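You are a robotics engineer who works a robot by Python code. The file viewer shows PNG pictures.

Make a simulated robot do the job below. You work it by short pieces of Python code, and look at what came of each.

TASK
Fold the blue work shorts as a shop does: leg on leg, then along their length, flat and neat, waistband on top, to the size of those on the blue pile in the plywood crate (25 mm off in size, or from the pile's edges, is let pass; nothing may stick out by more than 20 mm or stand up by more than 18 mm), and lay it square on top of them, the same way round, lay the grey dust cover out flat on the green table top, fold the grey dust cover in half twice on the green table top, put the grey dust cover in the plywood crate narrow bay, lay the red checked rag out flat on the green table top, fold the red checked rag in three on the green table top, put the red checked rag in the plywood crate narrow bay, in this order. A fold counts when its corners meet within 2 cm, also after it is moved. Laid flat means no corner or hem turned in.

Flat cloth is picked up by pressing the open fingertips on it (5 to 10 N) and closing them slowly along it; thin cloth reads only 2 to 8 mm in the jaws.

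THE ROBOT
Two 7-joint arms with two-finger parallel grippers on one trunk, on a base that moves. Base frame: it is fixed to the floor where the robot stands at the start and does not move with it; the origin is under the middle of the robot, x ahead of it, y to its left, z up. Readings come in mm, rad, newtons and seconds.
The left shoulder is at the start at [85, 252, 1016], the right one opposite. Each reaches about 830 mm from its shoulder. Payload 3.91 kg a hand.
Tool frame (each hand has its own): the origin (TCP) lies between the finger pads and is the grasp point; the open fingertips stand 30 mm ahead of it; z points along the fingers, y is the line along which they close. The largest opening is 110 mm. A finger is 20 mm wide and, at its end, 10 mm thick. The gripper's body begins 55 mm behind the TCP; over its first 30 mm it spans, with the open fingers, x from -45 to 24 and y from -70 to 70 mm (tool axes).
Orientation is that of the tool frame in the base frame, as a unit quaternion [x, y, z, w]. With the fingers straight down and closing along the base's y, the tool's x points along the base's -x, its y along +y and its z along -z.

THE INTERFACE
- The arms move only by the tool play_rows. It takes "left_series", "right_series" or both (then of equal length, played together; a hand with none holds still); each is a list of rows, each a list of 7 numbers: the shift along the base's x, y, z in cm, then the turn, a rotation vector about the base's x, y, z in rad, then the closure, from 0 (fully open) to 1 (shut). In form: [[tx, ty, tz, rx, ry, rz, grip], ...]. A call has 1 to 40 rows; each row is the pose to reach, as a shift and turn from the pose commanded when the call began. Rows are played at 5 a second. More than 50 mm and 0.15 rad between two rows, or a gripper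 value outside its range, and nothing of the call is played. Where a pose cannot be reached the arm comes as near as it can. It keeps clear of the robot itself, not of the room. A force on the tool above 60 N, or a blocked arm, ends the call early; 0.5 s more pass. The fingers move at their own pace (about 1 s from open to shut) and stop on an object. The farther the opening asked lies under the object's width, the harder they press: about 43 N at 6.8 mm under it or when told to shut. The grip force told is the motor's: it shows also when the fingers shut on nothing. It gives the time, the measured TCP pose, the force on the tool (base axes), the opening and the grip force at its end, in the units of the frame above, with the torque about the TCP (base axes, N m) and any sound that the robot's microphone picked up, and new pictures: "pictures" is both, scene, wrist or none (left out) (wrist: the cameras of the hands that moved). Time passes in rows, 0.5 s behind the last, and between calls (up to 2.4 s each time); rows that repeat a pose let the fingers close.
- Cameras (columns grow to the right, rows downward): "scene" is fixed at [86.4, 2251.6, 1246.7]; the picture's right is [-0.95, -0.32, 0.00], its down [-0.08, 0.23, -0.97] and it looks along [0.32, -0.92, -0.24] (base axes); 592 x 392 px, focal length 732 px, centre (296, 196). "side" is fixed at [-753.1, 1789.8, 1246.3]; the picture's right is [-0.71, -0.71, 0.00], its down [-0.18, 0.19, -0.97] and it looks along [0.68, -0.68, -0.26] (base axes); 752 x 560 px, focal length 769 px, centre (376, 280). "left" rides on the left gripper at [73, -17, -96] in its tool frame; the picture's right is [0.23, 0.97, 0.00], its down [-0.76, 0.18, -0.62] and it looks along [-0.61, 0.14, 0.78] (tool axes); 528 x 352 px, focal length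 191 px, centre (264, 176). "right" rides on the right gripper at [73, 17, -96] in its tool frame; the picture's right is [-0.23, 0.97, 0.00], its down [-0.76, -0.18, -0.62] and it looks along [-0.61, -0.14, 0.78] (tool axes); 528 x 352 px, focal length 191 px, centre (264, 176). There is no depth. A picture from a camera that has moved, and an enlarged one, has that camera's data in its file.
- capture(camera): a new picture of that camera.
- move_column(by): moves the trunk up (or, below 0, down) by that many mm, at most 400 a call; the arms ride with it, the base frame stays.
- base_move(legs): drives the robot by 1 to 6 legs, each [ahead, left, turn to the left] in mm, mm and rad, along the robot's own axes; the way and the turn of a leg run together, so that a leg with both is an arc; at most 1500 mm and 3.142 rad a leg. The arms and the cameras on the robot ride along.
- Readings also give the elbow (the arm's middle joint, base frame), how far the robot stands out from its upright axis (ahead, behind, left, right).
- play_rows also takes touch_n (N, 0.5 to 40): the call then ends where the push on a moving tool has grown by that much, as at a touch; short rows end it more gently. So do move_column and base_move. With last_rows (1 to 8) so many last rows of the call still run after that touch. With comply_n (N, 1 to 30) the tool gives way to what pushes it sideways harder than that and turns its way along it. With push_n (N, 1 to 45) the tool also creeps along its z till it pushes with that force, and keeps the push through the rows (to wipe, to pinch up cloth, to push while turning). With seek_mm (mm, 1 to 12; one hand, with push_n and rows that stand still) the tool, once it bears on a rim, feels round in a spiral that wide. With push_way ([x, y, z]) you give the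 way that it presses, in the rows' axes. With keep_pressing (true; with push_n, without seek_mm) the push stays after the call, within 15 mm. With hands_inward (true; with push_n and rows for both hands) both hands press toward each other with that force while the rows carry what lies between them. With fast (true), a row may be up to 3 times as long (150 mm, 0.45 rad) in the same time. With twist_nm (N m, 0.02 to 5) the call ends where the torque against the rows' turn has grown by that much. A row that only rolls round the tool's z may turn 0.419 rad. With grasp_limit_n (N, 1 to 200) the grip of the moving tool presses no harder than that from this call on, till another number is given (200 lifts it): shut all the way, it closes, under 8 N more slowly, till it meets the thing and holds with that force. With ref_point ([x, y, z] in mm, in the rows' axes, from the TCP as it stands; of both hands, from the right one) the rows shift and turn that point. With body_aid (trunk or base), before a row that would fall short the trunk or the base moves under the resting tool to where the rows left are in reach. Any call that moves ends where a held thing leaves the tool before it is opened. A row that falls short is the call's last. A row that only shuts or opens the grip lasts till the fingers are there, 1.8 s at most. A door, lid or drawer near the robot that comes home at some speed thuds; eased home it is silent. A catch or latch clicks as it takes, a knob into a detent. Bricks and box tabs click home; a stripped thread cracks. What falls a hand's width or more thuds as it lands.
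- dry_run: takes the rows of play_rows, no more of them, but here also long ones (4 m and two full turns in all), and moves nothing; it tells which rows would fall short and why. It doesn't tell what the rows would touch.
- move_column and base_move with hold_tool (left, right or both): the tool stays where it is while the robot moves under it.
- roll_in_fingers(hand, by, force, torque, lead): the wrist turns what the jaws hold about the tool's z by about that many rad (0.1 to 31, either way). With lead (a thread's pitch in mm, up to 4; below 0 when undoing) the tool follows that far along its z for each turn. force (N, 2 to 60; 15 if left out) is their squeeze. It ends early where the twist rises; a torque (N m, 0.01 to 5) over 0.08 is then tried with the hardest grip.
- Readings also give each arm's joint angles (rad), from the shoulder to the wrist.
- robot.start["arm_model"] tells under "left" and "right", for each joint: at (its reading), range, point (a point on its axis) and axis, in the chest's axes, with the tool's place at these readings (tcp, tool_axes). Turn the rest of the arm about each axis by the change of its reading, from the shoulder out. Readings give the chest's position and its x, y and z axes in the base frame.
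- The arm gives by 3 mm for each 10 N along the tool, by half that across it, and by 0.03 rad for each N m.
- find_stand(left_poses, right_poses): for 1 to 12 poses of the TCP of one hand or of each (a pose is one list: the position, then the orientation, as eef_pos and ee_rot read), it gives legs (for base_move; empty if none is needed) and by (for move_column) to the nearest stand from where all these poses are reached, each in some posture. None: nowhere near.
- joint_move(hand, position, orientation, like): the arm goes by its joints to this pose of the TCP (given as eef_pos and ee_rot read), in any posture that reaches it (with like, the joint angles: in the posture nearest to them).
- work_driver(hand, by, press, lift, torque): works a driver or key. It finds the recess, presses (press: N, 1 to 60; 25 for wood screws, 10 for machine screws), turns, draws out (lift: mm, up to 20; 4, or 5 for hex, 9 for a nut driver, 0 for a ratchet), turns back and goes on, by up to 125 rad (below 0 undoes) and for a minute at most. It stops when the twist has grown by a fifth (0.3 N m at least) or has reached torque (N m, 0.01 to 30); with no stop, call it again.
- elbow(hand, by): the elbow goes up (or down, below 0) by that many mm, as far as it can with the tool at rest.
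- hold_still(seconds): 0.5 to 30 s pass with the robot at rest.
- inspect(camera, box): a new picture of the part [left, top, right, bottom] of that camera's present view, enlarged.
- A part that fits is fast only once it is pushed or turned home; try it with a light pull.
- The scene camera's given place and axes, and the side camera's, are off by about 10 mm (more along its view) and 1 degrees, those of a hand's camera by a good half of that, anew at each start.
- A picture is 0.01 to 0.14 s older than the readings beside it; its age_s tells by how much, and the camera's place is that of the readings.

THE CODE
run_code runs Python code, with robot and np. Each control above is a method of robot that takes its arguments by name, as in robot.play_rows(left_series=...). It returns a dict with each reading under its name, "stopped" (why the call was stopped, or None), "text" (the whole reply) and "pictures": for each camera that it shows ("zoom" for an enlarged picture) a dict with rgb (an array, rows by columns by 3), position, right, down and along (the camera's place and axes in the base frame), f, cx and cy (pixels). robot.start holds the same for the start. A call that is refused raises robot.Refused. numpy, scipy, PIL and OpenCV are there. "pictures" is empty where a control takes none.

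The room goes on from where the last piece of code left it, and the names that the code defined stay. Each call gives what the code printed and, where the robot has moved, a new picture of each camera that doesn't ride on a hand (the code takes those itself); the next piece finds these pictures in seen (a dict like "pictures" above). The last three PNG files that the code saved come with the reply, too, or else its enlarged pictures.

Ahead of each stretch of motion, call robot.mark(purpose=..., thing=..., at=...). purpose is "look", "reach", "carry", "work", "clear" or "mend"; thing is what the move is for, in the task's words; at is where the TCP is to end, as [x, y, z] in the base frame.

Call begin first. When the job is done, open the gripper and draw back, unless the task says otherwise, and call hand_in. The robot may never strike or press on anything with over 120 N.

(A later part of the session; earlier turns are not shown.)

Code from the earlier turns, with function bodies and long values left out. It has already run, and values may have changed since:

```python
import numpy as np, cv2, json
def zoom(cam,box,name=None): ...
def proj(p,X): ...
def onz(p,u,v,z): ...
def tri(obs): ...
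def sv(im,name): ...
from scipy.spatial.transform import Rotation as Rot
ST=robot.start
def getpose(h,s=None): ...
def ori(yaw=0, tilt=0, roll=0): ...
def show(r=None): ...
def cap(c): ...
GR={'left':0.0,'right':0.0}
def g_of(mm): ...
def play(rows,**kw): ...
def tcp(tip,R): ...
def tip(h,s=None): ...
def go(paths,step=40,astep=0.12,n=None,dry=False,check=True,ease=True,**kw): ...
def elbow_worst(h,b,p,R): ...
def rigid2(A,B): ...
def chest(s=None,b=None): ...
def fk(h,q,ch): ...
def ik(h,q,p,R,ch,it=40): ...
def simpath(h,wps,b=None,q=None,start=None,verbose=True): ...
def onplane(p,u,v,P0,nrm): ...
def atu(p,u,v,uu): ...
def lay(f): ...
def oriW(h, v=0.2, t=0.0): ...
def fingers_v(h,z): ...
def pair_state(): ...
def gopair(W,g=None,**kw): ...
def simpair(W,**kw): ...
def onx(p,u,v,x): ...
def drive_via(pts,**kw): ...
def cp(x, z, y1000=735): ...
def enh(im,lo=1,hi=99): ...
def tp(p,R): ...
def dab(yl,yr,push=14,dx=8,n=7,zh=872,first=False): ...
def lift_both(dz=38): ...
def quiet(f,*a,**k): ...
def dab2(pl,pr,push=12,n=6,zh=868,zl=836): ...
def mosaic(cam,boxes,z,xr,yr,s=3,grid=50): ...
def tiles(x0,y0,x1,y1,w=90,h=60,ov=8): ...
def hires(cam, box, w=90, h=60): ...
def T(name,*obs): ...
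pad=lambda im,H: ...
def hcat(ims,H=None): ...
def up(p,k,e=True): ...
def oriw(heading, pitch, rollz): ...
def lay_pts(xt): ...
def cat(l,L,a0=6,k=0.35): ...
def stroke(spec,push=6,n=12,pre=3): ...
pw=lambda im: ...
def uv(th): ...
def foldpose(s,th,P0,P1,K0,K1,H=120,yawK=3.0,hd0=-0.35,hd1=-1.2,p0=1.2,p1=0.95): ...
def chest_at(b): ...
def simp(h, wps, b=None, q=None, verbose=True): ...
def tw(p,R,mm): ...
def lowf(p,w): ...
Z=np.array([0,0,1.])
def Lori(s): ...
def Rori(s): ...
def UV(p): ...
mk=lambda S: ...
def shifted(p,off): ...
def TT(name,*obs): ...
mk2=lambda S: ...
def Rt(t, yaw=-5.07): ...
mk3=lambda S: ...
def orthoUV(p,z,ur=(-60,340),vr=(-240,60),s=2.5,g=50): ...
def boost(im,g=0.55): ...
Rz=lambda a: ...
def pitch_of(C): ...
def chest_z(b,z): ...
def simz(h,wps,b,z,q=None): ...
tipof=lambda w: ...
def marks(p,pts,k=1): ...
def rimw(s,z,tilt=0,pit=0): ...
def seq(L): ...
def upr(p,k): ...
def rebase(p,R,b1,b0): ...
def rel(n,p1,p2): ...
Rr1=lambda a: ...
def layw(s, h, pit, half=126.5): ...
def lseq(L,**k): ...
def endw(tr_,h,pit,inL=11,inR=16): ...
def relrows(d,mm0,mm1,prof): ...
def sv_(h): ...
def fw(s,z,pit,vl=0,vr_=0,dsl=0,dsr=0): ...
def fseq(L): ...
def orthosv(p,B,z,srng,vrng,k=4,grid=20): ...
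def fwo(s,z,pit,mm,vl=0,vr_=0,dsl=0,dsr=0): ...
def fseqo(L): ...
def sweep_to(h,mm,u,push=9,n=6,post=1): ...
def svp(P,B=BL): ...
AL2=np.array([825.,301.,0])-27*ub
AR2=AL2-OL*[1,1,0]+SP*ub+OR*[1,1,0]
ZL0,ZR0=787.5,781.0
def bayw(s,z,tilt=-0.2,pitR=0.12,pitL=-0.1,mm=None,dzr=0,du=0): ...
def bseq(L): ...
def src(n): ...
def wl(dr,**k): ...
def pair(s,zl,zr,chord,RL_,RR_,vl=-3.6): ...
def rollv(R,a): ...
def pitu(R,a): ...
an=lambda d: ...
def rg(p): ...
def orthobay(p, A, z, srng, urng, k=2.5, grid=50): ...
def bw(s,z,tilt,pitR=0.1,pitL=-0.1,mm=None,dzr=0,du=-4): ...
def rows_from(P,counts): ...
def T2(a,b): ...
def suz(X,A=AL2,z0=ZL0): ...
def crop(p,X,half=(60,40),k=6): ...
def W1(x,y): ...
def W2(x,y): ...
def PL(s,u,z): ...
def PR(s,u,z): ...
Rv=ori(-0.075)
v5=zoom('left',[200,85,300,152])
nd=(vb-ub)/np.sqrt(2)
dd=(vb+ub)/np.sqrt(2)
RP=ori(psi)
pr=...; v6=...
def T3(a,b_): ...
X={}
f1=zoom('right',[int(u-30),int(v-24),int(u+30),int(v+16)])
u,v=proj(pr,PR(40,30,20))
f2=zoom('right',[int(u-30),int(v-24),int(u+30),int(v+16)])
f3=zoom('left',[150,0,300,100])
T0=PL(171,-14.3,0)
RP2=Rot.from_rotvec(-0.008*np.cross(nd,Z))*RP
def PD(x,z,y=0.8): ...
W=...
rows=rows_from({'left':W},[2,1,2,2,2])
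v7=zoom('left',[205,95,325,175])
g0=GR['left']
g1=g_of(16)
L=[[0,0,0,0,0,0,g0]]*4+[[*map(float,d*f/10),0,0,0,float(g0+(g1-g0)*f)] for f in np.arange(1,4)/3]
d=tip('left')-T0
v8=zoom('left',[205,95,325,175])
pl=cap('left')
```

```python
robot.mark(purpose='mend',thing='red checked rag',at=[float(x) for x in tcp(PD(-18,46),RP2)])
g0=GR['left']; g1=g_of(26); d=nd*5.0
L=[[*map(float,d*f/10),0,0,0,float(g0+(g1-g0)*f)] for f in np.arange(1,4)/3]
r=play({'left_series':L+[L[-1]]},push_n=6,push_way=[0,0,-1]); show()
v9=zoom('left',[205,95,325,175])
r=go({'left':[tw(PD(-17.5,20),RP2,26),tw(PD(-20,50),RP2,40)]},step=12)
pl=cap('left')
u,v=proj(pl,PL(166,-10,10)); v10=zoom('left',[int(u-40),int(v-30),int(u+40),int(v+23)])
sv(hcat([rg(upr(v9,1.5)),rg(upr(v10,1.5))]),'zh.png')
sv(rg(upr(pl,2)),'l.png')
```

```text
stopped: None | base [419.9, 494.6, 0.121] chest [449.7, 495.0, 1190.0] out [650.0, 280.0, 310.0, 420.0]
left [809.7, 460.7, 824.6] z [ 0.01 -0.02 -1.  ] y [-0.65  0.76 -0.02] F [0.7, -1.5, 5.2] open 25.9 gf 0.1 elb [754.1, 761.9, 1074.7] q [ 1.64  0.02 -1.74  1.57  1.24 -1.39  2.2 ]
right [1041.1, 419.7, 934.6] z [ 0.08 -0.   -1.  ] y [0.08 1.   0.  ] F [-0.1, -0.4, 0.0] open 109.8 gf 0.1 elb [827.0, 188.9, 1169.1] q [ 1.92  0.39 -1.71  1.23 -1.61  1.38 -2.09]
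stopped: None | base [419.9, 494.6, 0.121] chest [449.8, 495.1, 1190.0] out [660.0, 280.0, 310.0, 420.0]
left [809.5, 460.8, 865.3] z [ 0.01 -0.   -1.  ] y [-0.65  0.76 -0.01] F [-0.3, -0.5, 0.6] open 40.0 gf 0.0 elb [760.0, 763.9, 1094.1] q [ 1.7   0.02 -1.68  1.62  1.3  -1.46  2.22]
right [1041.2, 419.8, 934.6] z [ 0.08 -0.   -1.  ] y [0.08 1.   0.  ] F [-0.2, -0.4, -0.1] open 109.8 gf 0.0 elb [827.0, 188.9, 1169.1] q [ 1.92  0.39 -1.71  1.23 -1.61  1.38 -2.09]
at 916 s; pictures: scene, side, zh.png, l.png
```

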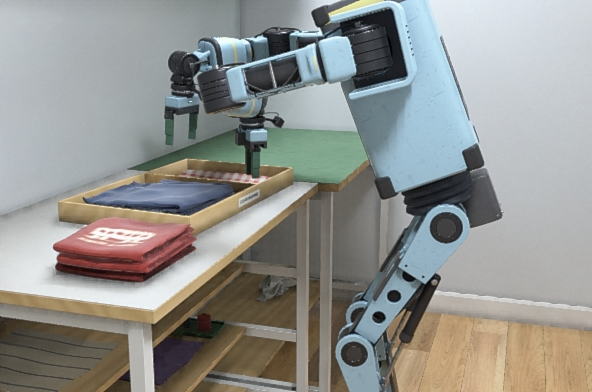

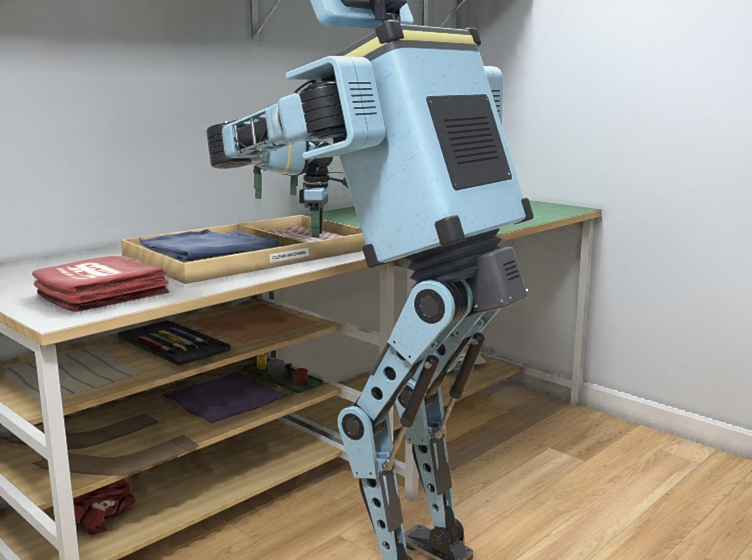

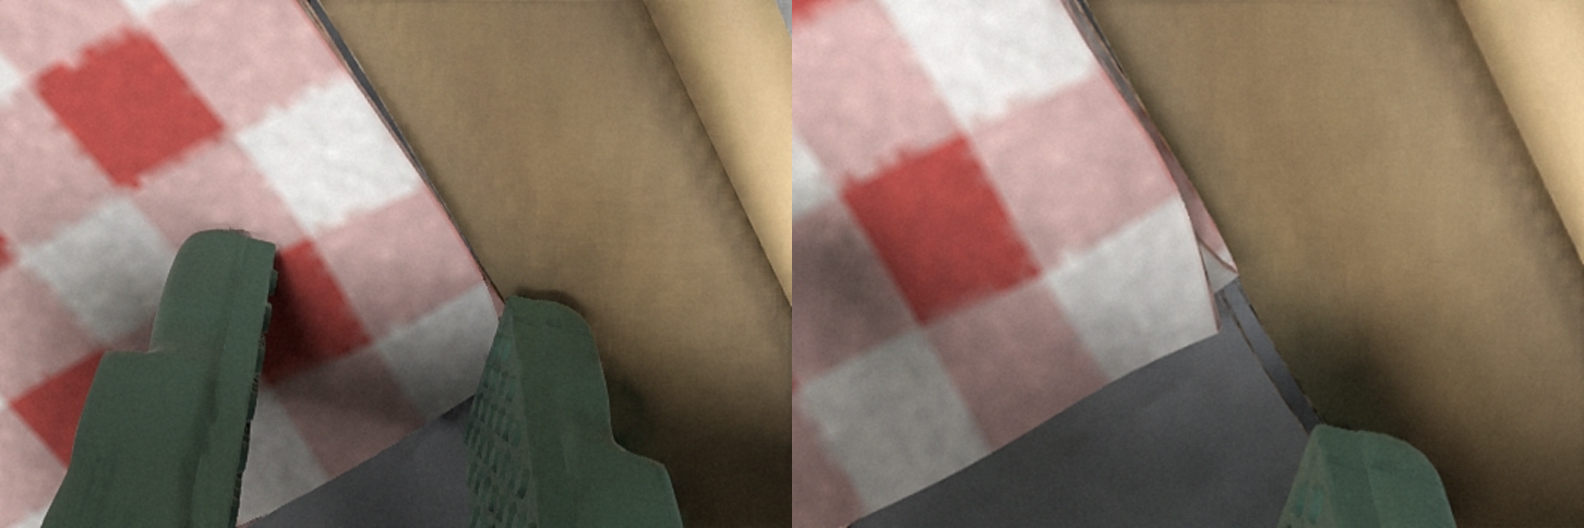

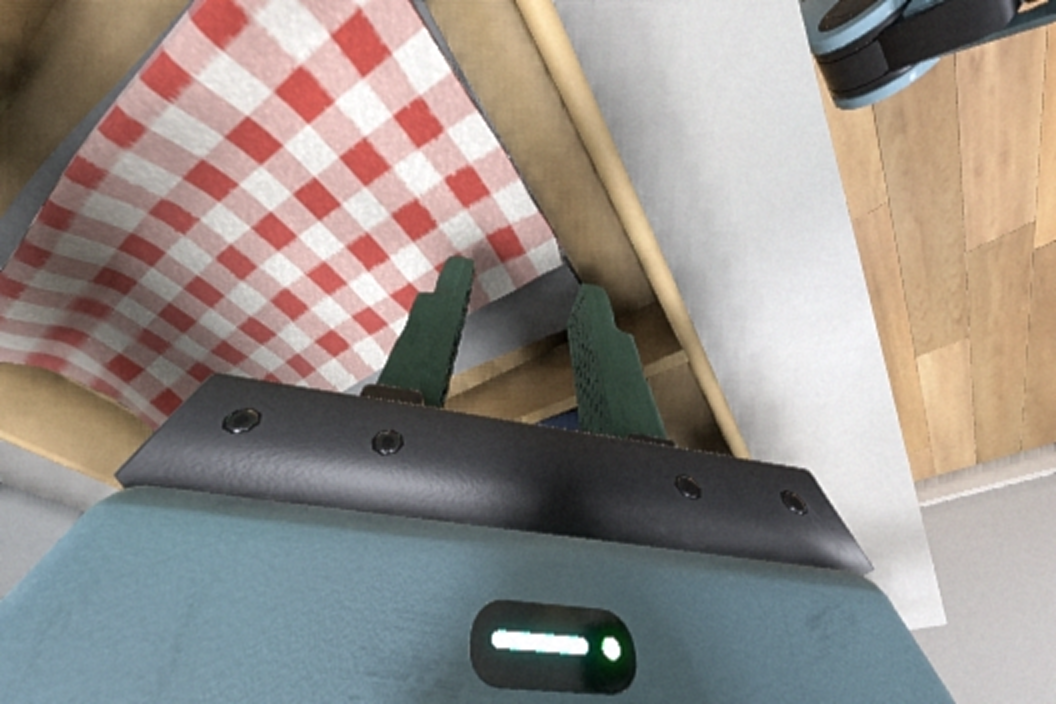

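```python
f1=zoom('right',[248,85,308,125])
wL=tw(PL(245,-25,175),ori(0.0),110)
P={'left':[tw(PL(175,-5,95),ori(0.45),70),wL],'right':[tw(PR(100,-30,155),Rv,110),tw(np.array([925,330,975.]),ori(0.0),110)]}
ok=go(P,step=30,dry=True)
if ok:
    robot.mark(purpose='clear',thing='red checked rag',at=[float(x) for x in wL[0]])
    r=go(P,step=30)
    pl=cap('left'); pr=cap('right')
    sv(hcat([rg(upr(pl,1.5)),rg(upr(pr,1.5))]),'hands.png')
    u,v=proj(pl,PL(166,-12,8)); v11=zoom('left',[int(u-30),int(v-20),int(u+30),int(v+20)])
    sv(hcat([rg(upr(v10,1.5)),rg(upr(v11,1.5))]),'zh.png')
    u,v=proj(pr,PR(174,26,16)); f2=zoom('right',[int(u-30),int(v-22),int(u+30),int(v+18)])
    sv(hcat([rg(upr(f1,1.5)),rg(upr(f2,1.5))]),'far.png')
```

```text
DRY 7 every row is in reach
stopped: None | base [419.9, 494.6, 0.121] chest [450.0, 495.1, 1190.1] out [540.0, 280.0, 380.0, 540.0]
left [791.2, 549.7, 992.4] z [ 0.  0. -1.] y [0. 1. 0.] F [-0.2, -0.7, 0.3] open 110.2 gf 0.1 elb [753.8, 855.1, 1170.9] q [ 1.91  0.3  -1.53  1.97  1.55 -1.61  1.55]
right [925.3, 330.2, 1004.7] z [ 0.01 -0.   -1.  ] y [ 0.  1. -0.] F [0.2, 0.0, 0.0] open 109.8 gf 0.1 elb [775.1, 61.0, 1206.1] q [ 2.06  0.8  -1.67  1.85 -1.52  1.52 -1.98]
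at 918 s; pictures: scene, side, hands.png, zh.png, far.png
```

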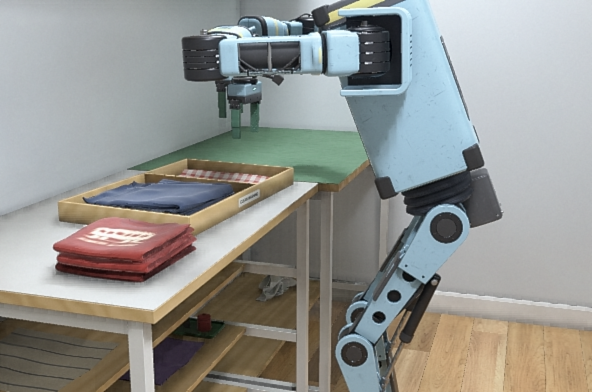

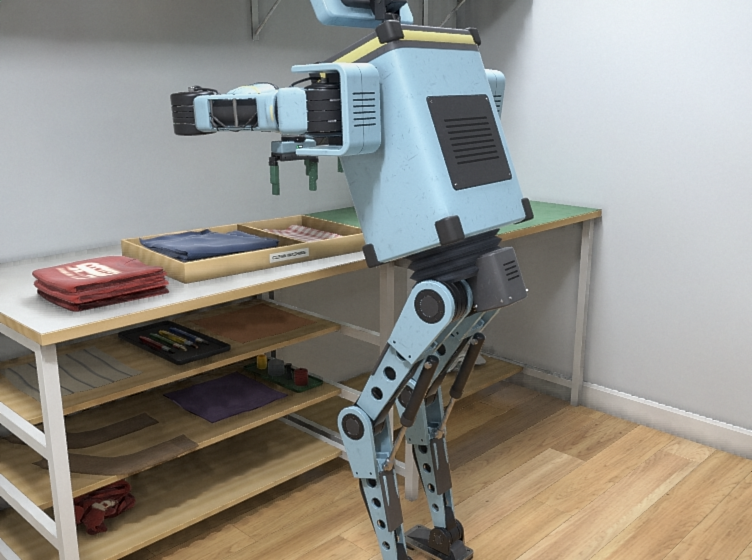

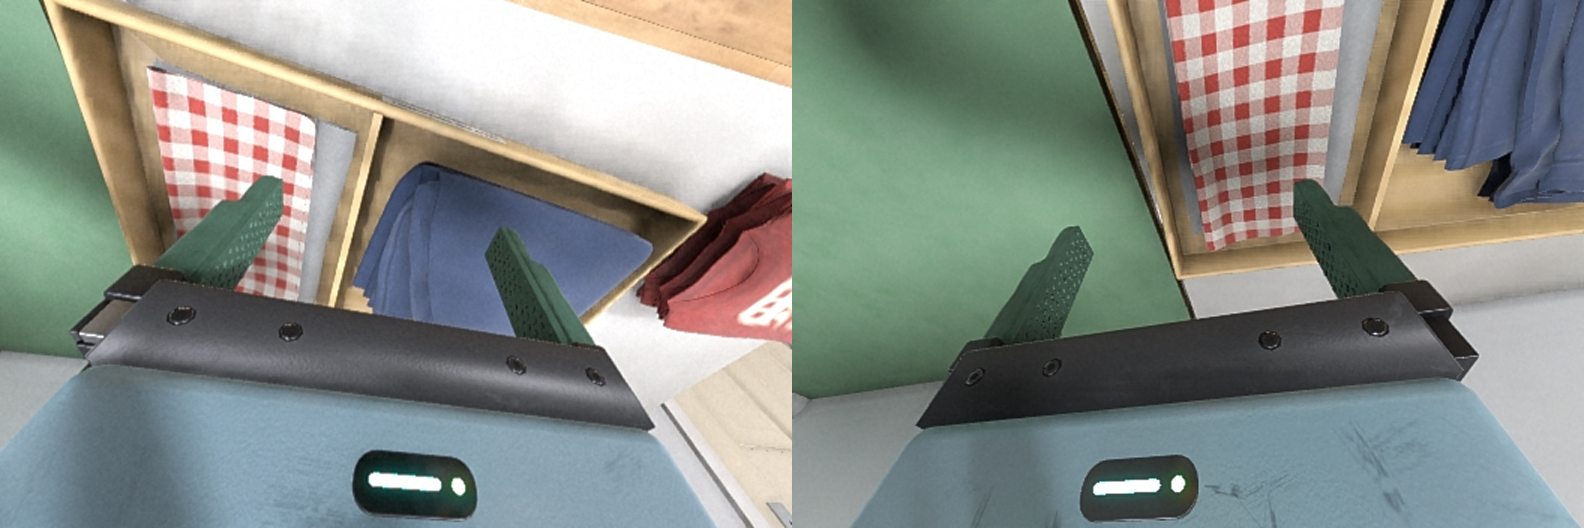

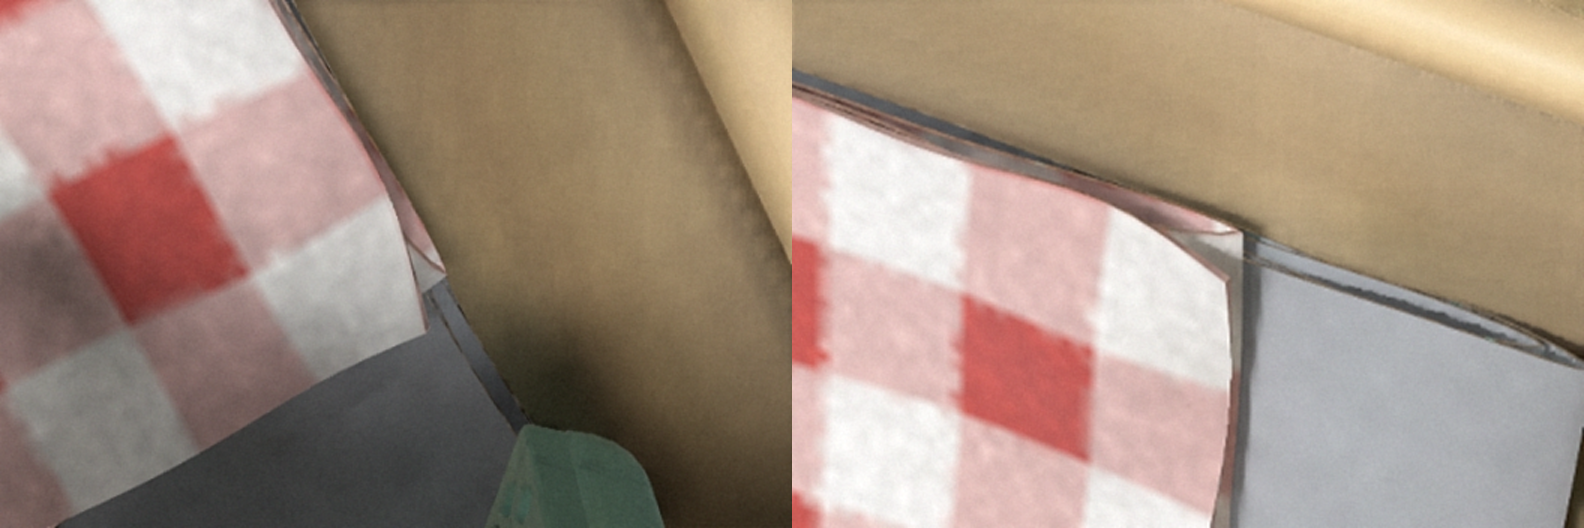

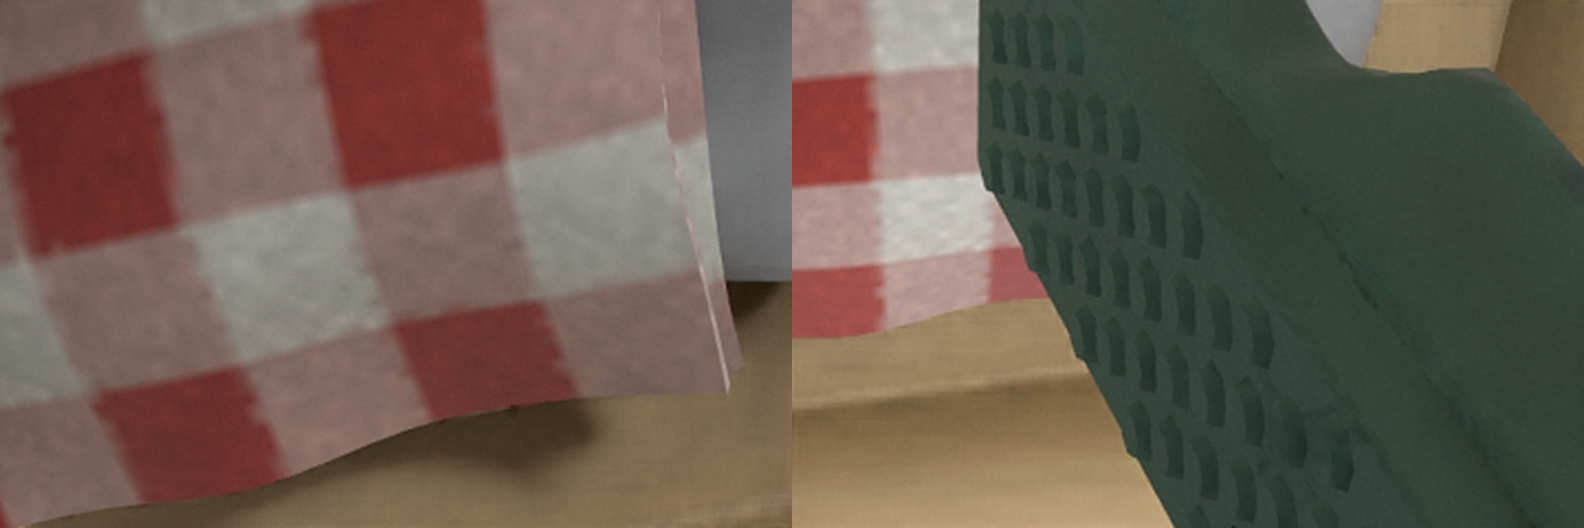

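```python
def T4(a,b_): return tri([(v10,a[0]/1.5,a[1]/1.5),(v11,(b_[0]-792)/1.5,b_[1]/1.5)])
X={}
for k,(a,b_) in {'corner':((426,333),(1227,281)),'crease end':((446,272),(1242,233)),'check A':((250,273),(1096,346)),'edge near':((386,196),(1110,208))}.items():
    o=T4(a,b_); X[k]=np.array(o[0]); print(k,suz(X[k]).round(1),o[1])
print('dist',np.linalg.norm(X['corner']-X['crease end']))
n1=zoom('left',[85,28,145,68]); n2=zoom('left',[200,70,260,110])
sv(hcat([rg(upr(n1,1.5)),rg(upr(n2,1.5))]),'nr.png')
zl=zoom('left',[60,10,300,170])
a=orthobay(zl,AL2,ZL0+2,(0,240),(-50,40),k=5,grid=10); sv(a,'floor.png')
z1=zoom('side',[250,205,320,257]); z2=zoom('scene',[160,150,250,210]); sv(hcat([z1['rgb'],z2['rgb']]),'z.png')
```

```text
corner [170.3 -11.7   8.8] [1.0, 1.0]
crease end [169.7 -14.7   0.2] [0.8, 0.8]
check A [157.2  -0.4   6.9] [1.0, 1.0]
edge near [157.3 -14.7   7.1] [0.9, 0.9]
dist 9.150409826887458
at 918 s; pictures: nr.png, floor.png, z.png
```

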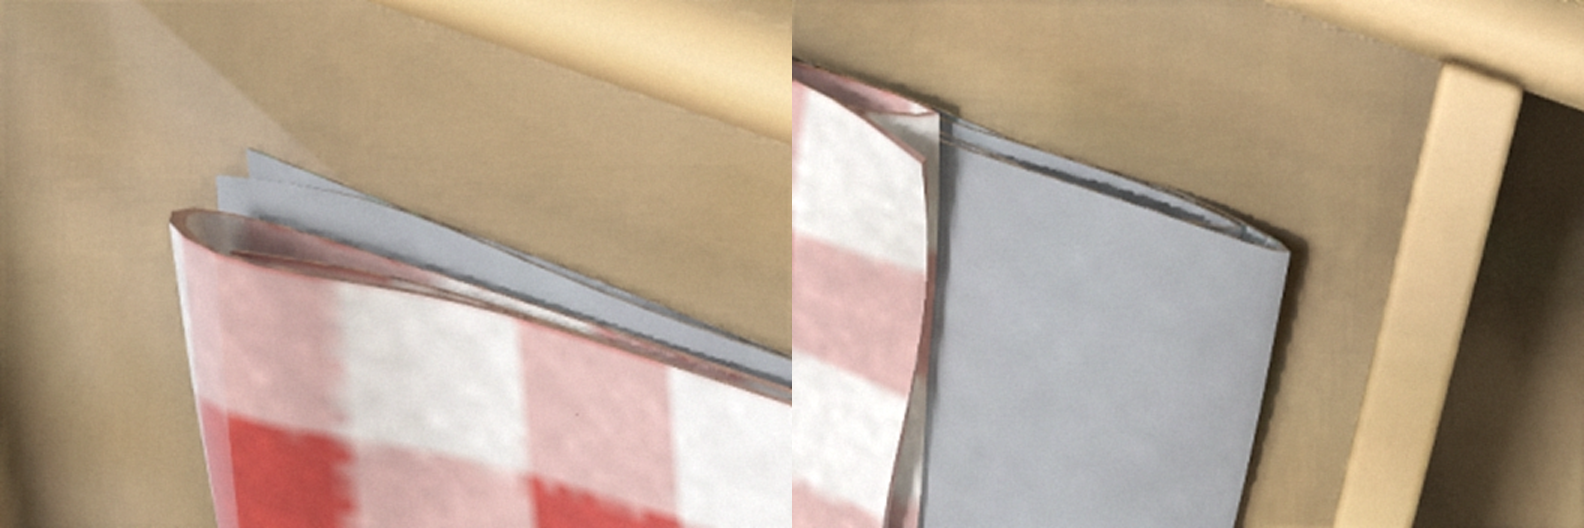

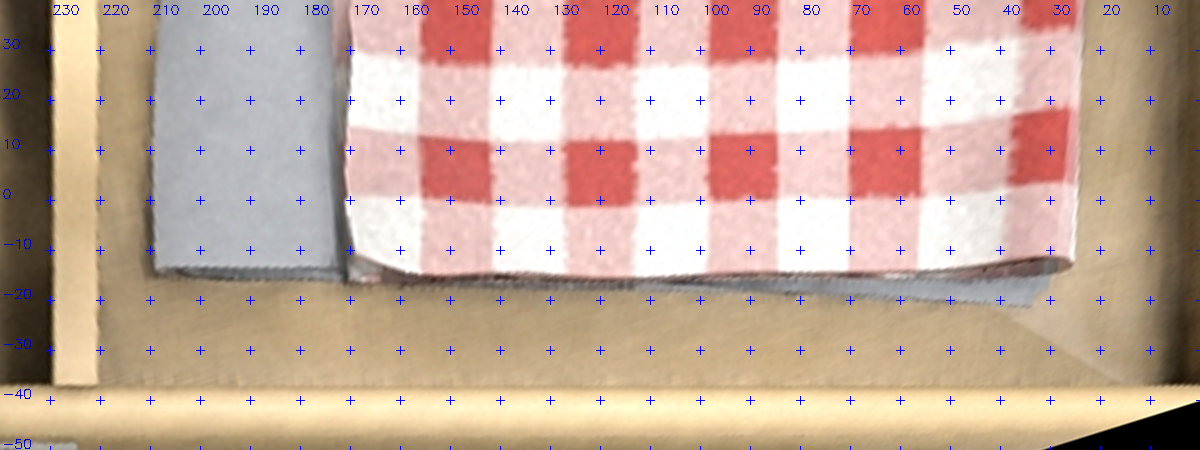

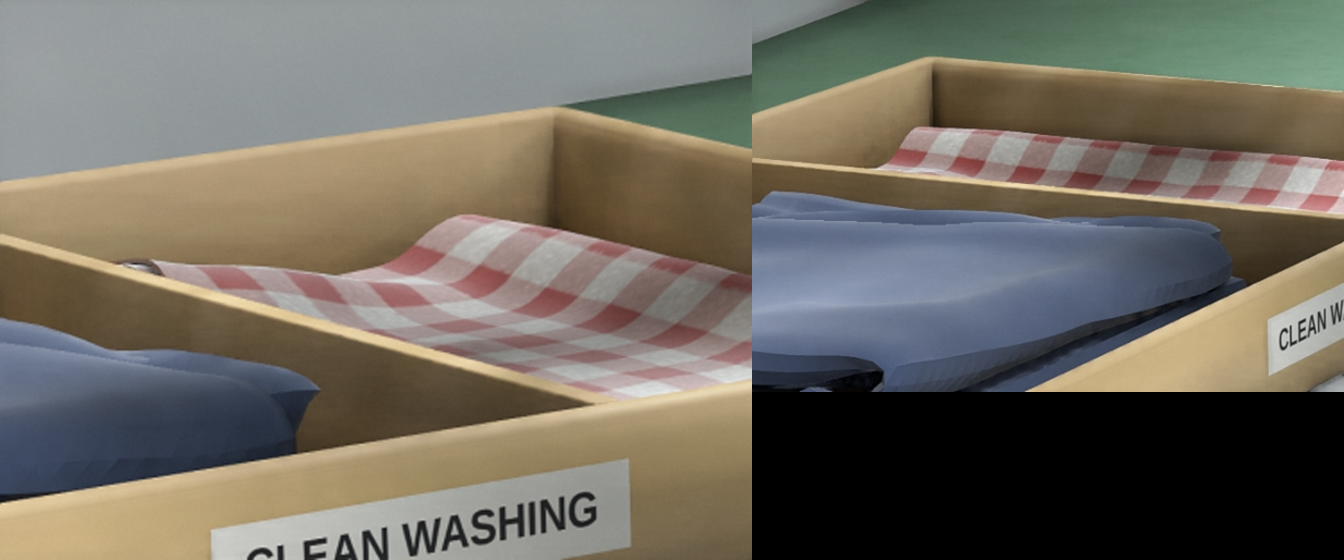

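```python
def simcam(p,h,tp_,R):
    p0,R0_=getpose(h); Q=R*R0_.inv(); q=dict(p)
    q['position']=tcp(tp_,R)+Q.apply(np.array(p['position'])-p0)
    for k in ('right','down','along'): q[k]=Q.apply(np.array(p[k]))
    return q
pr=cap('right')
for tp_,pit in [((890,345,990),-0.06),((880,350,990),-0.06),((875,355,985),-0.04),((870,360,990),-0.02)]:
    R_=ori(0,pit); q=simcam(pr,'right',np.array(tp_,float),R_)
    print(tp_,pit,'near',proj(q,PL(28,-15,3)+[-6,6,-4]).round(0),'far',proj(q,PR(175,28,14)).round(0),'cam',suz(q['position']).round(0))
sv(rg(upr(pr,2)),'r.png')
```

```text
(890, 345, 990) -0.06 near [242.   5.] far [341. 175.] cam [ 61.  22. 332.]
(880, 350, 990) -0.06 near [240.  16.] far [339. 179.] cam [ 65.  12. 332.]
(875, 355, 985) -0.04 near [236.  18.] far [337. 180.] cam [ 70.   4. 326.]
(870, 360, 990) -0.02 near [233.  20.] far [333. 178.] cam [ 74.  -4. 330.]
at 918 s; pictures: r.png
```

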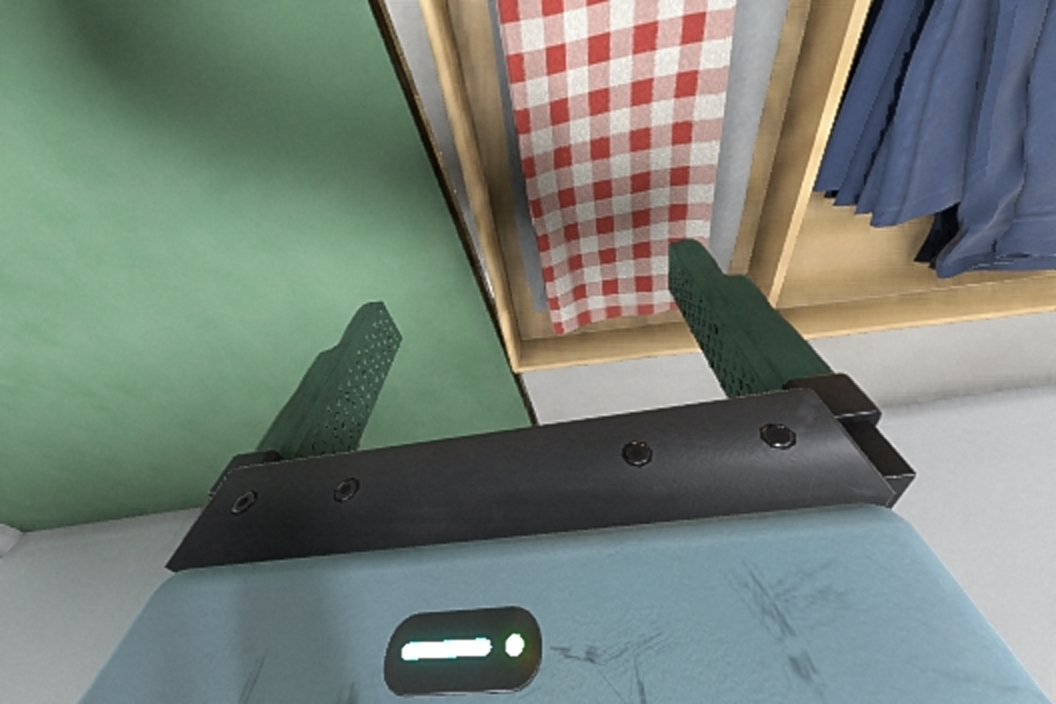

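```python
R_=ori(0.25,-0.04); tp_=np.array([876,316,992.])
q=simcam(pr,'right',tp_,R_); print(proj(q,PL(28,-15,3)+[-6,6,-4]).round(0),proj(q,PR(175,28,14)).round(0),suz(q['position']).round(0))
P={'right':[tw(tp_,R_,110)]}
if go(P,step=25,dry=True):
    robot.mark(purpose='clear',thing='red checked rag',at=[float(x) for x in P['right'][0][0]])
    r=go(P,step=25)
    pr=cap('right'); sv(rg(upr(pr,2)),'r.png')
    u,v=proj(pr,PR(174,26,16)); f2=zoom('right',[int(u-24),int(v-16),int(u+24),int(v+16)])
    sv(hcat([rg(upr(f1,1.5)),rg(upr(f2,1.5))]),'far.png')
    u,v=proj(pr,PL(35,-5,3)+[-6,6,-4]); v0=max(int(v-28),0); n3=zoom('right',[int(u-45),v0,int(u+45),v0+60])
    sv(rg(upr(n3,2)),'nr.png')
```

```text
[283.  11.] [329. 190.] [ 13.   7. 333.]
DRY 3 every row is in reach
stopped: None | base [419.8, 494.6, 0.121] chest [449.8, 494.9, 1190.1] out [500.0, 280.0, 380.0, 560.0]
left [791.1, 549.4, 992.2] z [-0.  0. -1.] y [-0.  1.  0.] F [-0.1, -0.8, 0.3] open 110.2 gf 0.0 elb [753.8, 855.1, 1170.9] q [ 1.91  0.3  -1.53  1.97  1.55 -1.61  1.55]
right [877.1, 316.1, 1022.5] z [-0.04 -0.01 -1.  ] y [-0.25  0.97 -0.  ] F [-0.1, 0.0, 0.1] open 109.8 gf 0.0 elb [757.1, 36.9, 1209.9] q [ 2.08  0.89 -1.64  2.01 -1.45  1.59 -2.15]
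at 919 s; pictures: scene, side, r.png, far.png, nr.png
```

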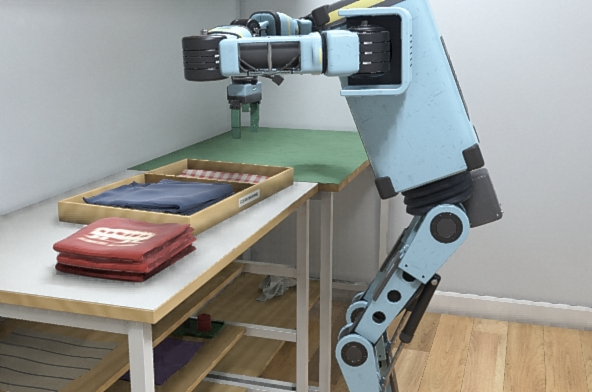

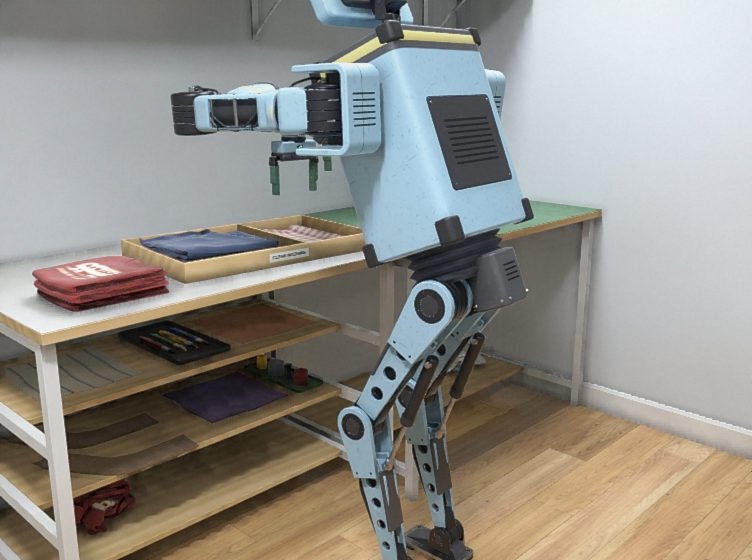

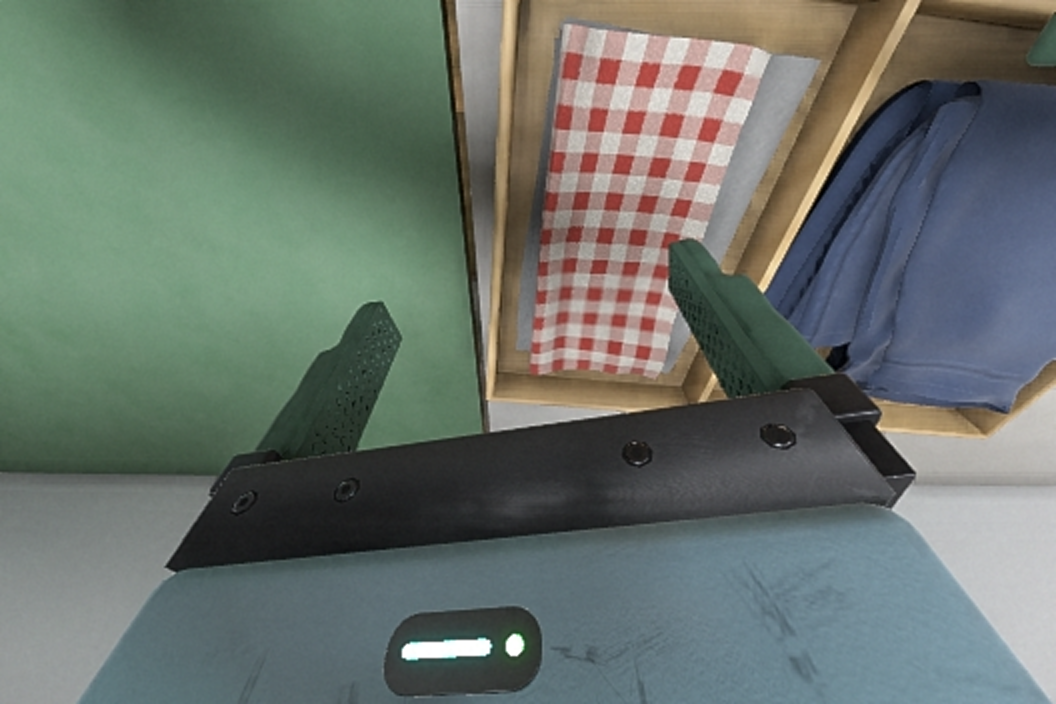

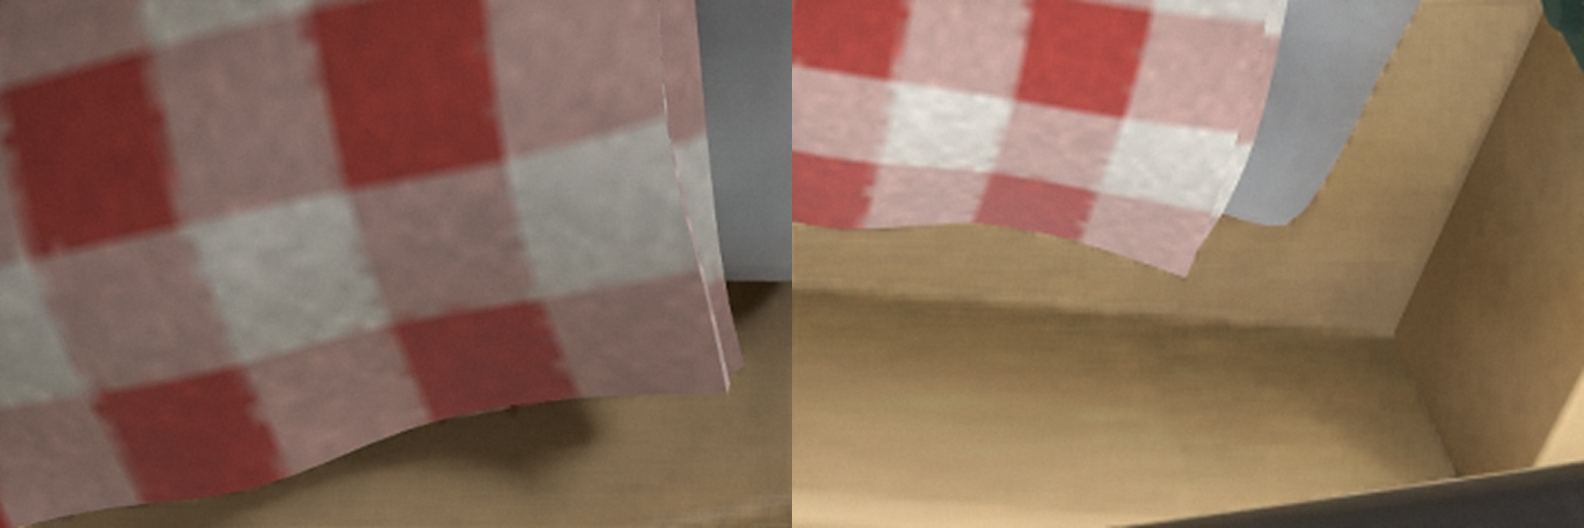

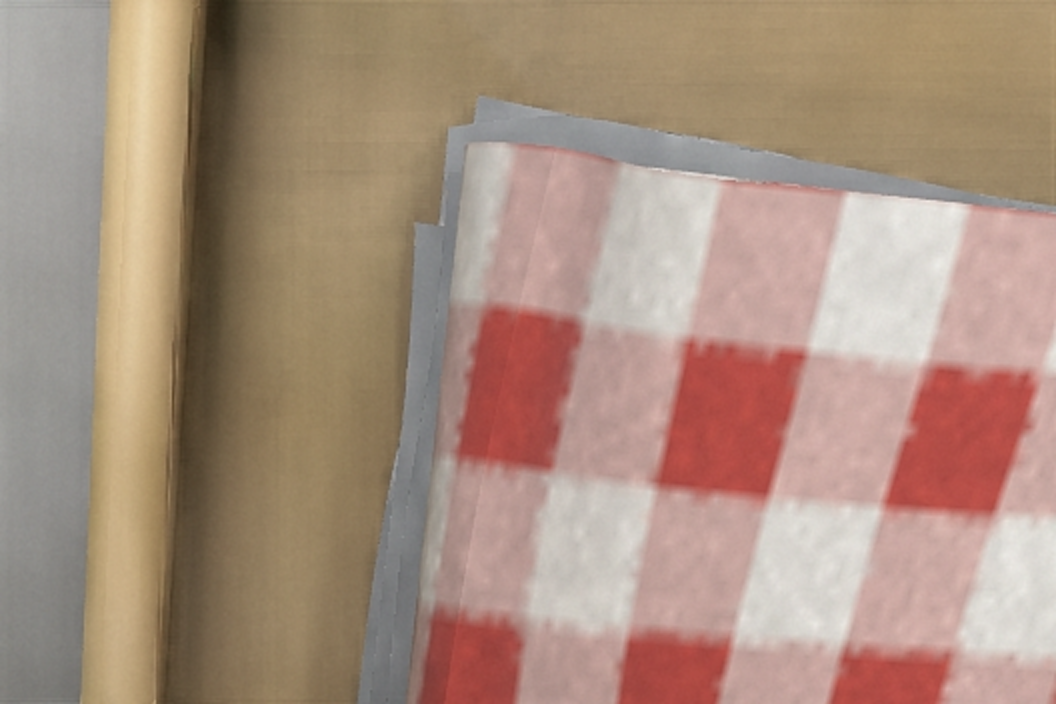

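```python
C=[np.array(onz(n3,x/2,y/2,ZR0+3)) for x,y in [(479,97),(449,127),(415,224)]]
print([suz(c).round(1) for c in C],[round(float(np.linalg.norm(C[i]-C[j])),1) for i,j in [(0,1),(0,2),(1,2)]])
def T5(a,b_): return tri([(f1,a[0]/1.5,a[1]/1.5),(f2,(b_[0]-792)/1.5,b_[1]/1.5)])
X={}
for k,(a,b_) in {'tip':((728,392),(1186,277)),'top l1':((700,274),(1214,214)),'top l2':((666,122),(1236,132)),'low l2':((704,139),(1253,146)),'low l1':((722,275),(1222,217))}.items():
    o=T5(a,b_); X[k]=np.array(o[0]); print(k,suz(X[k],AR2,ZR0).round(1),o[1])
for z in (0,4,8,12,16): 
    c=np.array(onz(f1,744/1.5,366/1.5,ZR0+z)); print(z,suz(c,AR2,ZR0).round(1),'to tip %.1f'%np.linalg.norm(c-X['tip']),'to low l1 %.1f'%np.linalg.norm(c-X['low l1']),'to low l2 %.1f'%np.linalg.norm(c-X['low l2']))
print('top l2 to tip',np.linalg.norm(X['tip']-X['top l2']))
z1=zoom('side',[20,190,390,330]); z2=zoom('scene',[40,140,310,300]); sv(hcat([z1['rgb'],z2['rgb']]),'z.png')
pl=cap('left'); sv(rg(upr(zoom('left',[0,0,528,260]),2)),'l.png')
```

```text
[array([ 32.1, -24.7,  -3.5]), array([ 29.1, -21.8,  -3.5]), array([ 26.5, -13. ,  -3.5])] [4.2, 13.1, 9.3]
tip [176.2  33.3   9.2] [1.0, 1.0]
top l1 [174.2  18.6  13.8] [1.1, 1.1]
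top l2 [172.4   3.7  14.9] [0.9, 0.9]
low l2 [175.7   6.3  14.2] [0.9, 0.9]
low l1 [176.3  20.1  12.1] [1.0, 1.0]
0 [178.7  36.5   0. ] to tip 10.1 to low l1 20.6 to low l2 33.6
4 [178.2  34.5   4. ] to tip 5.7 to low l1 16.7 to low l2 30.1
8 [177.6  32.5   8. ] to tip 2.0 to low l1 13.2 to low l2 27.0
12 [177.1  30.5  12. ] to tip 4.1 to low l1 10.5 to low l2 24.4
16 [176.6  28.5  16. ] to tip 8.3 to low l1 9.3 to low l2 22.3
top l2 to tip 30.38239621886326
at 919 s; pictures: z.png, l.png
```

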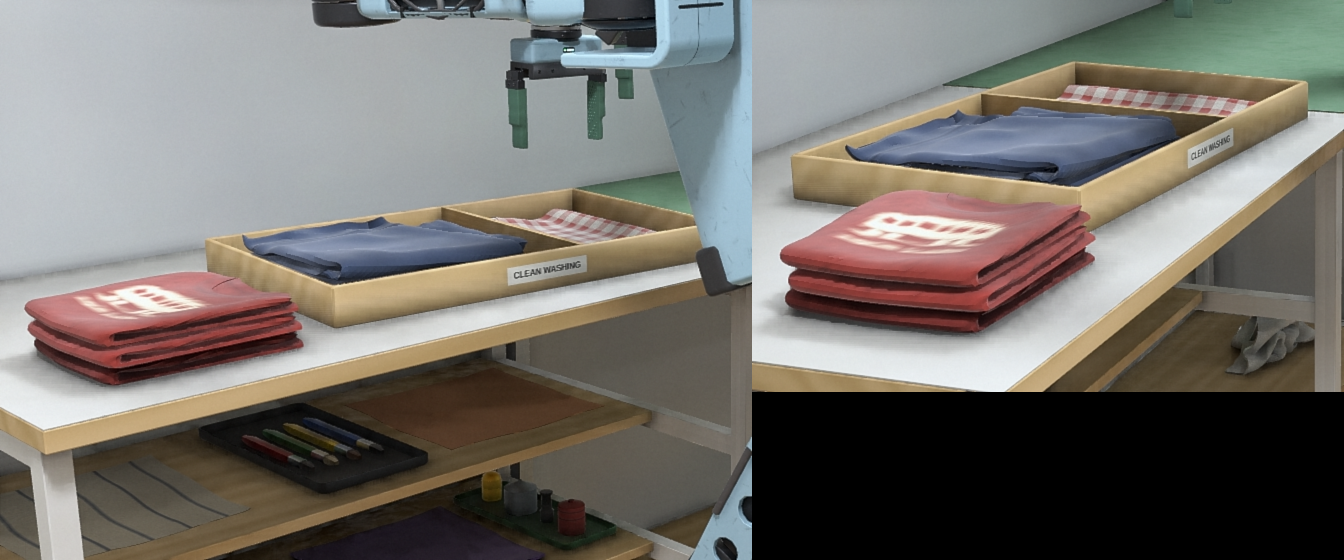

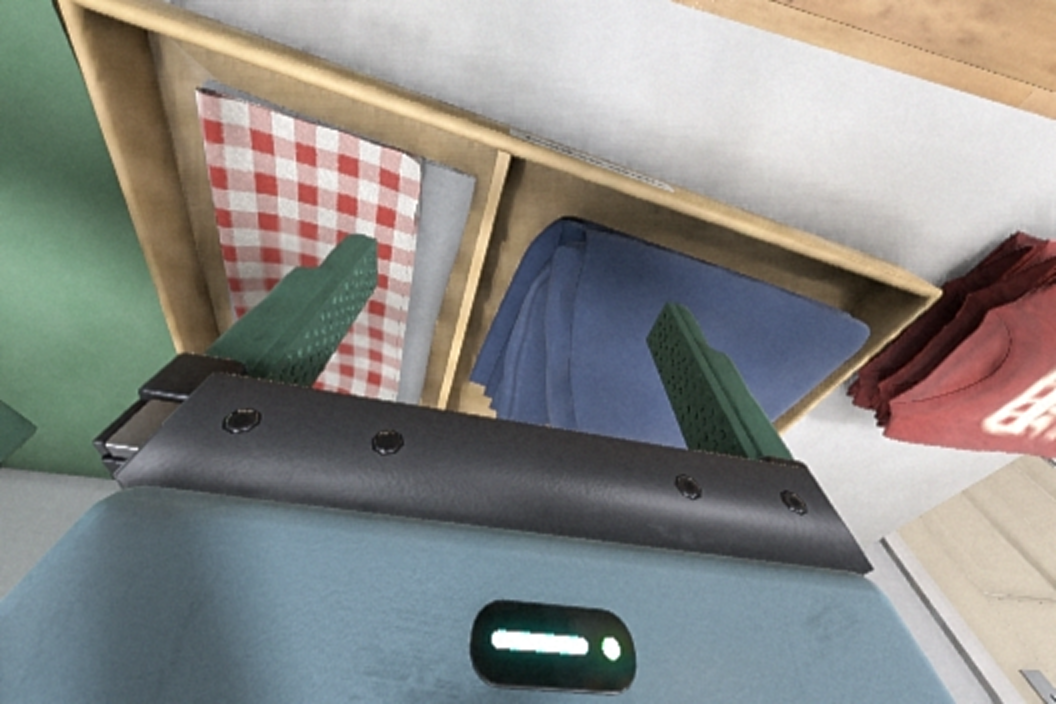

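Request:
hand_in()

```text
Handed in.
```

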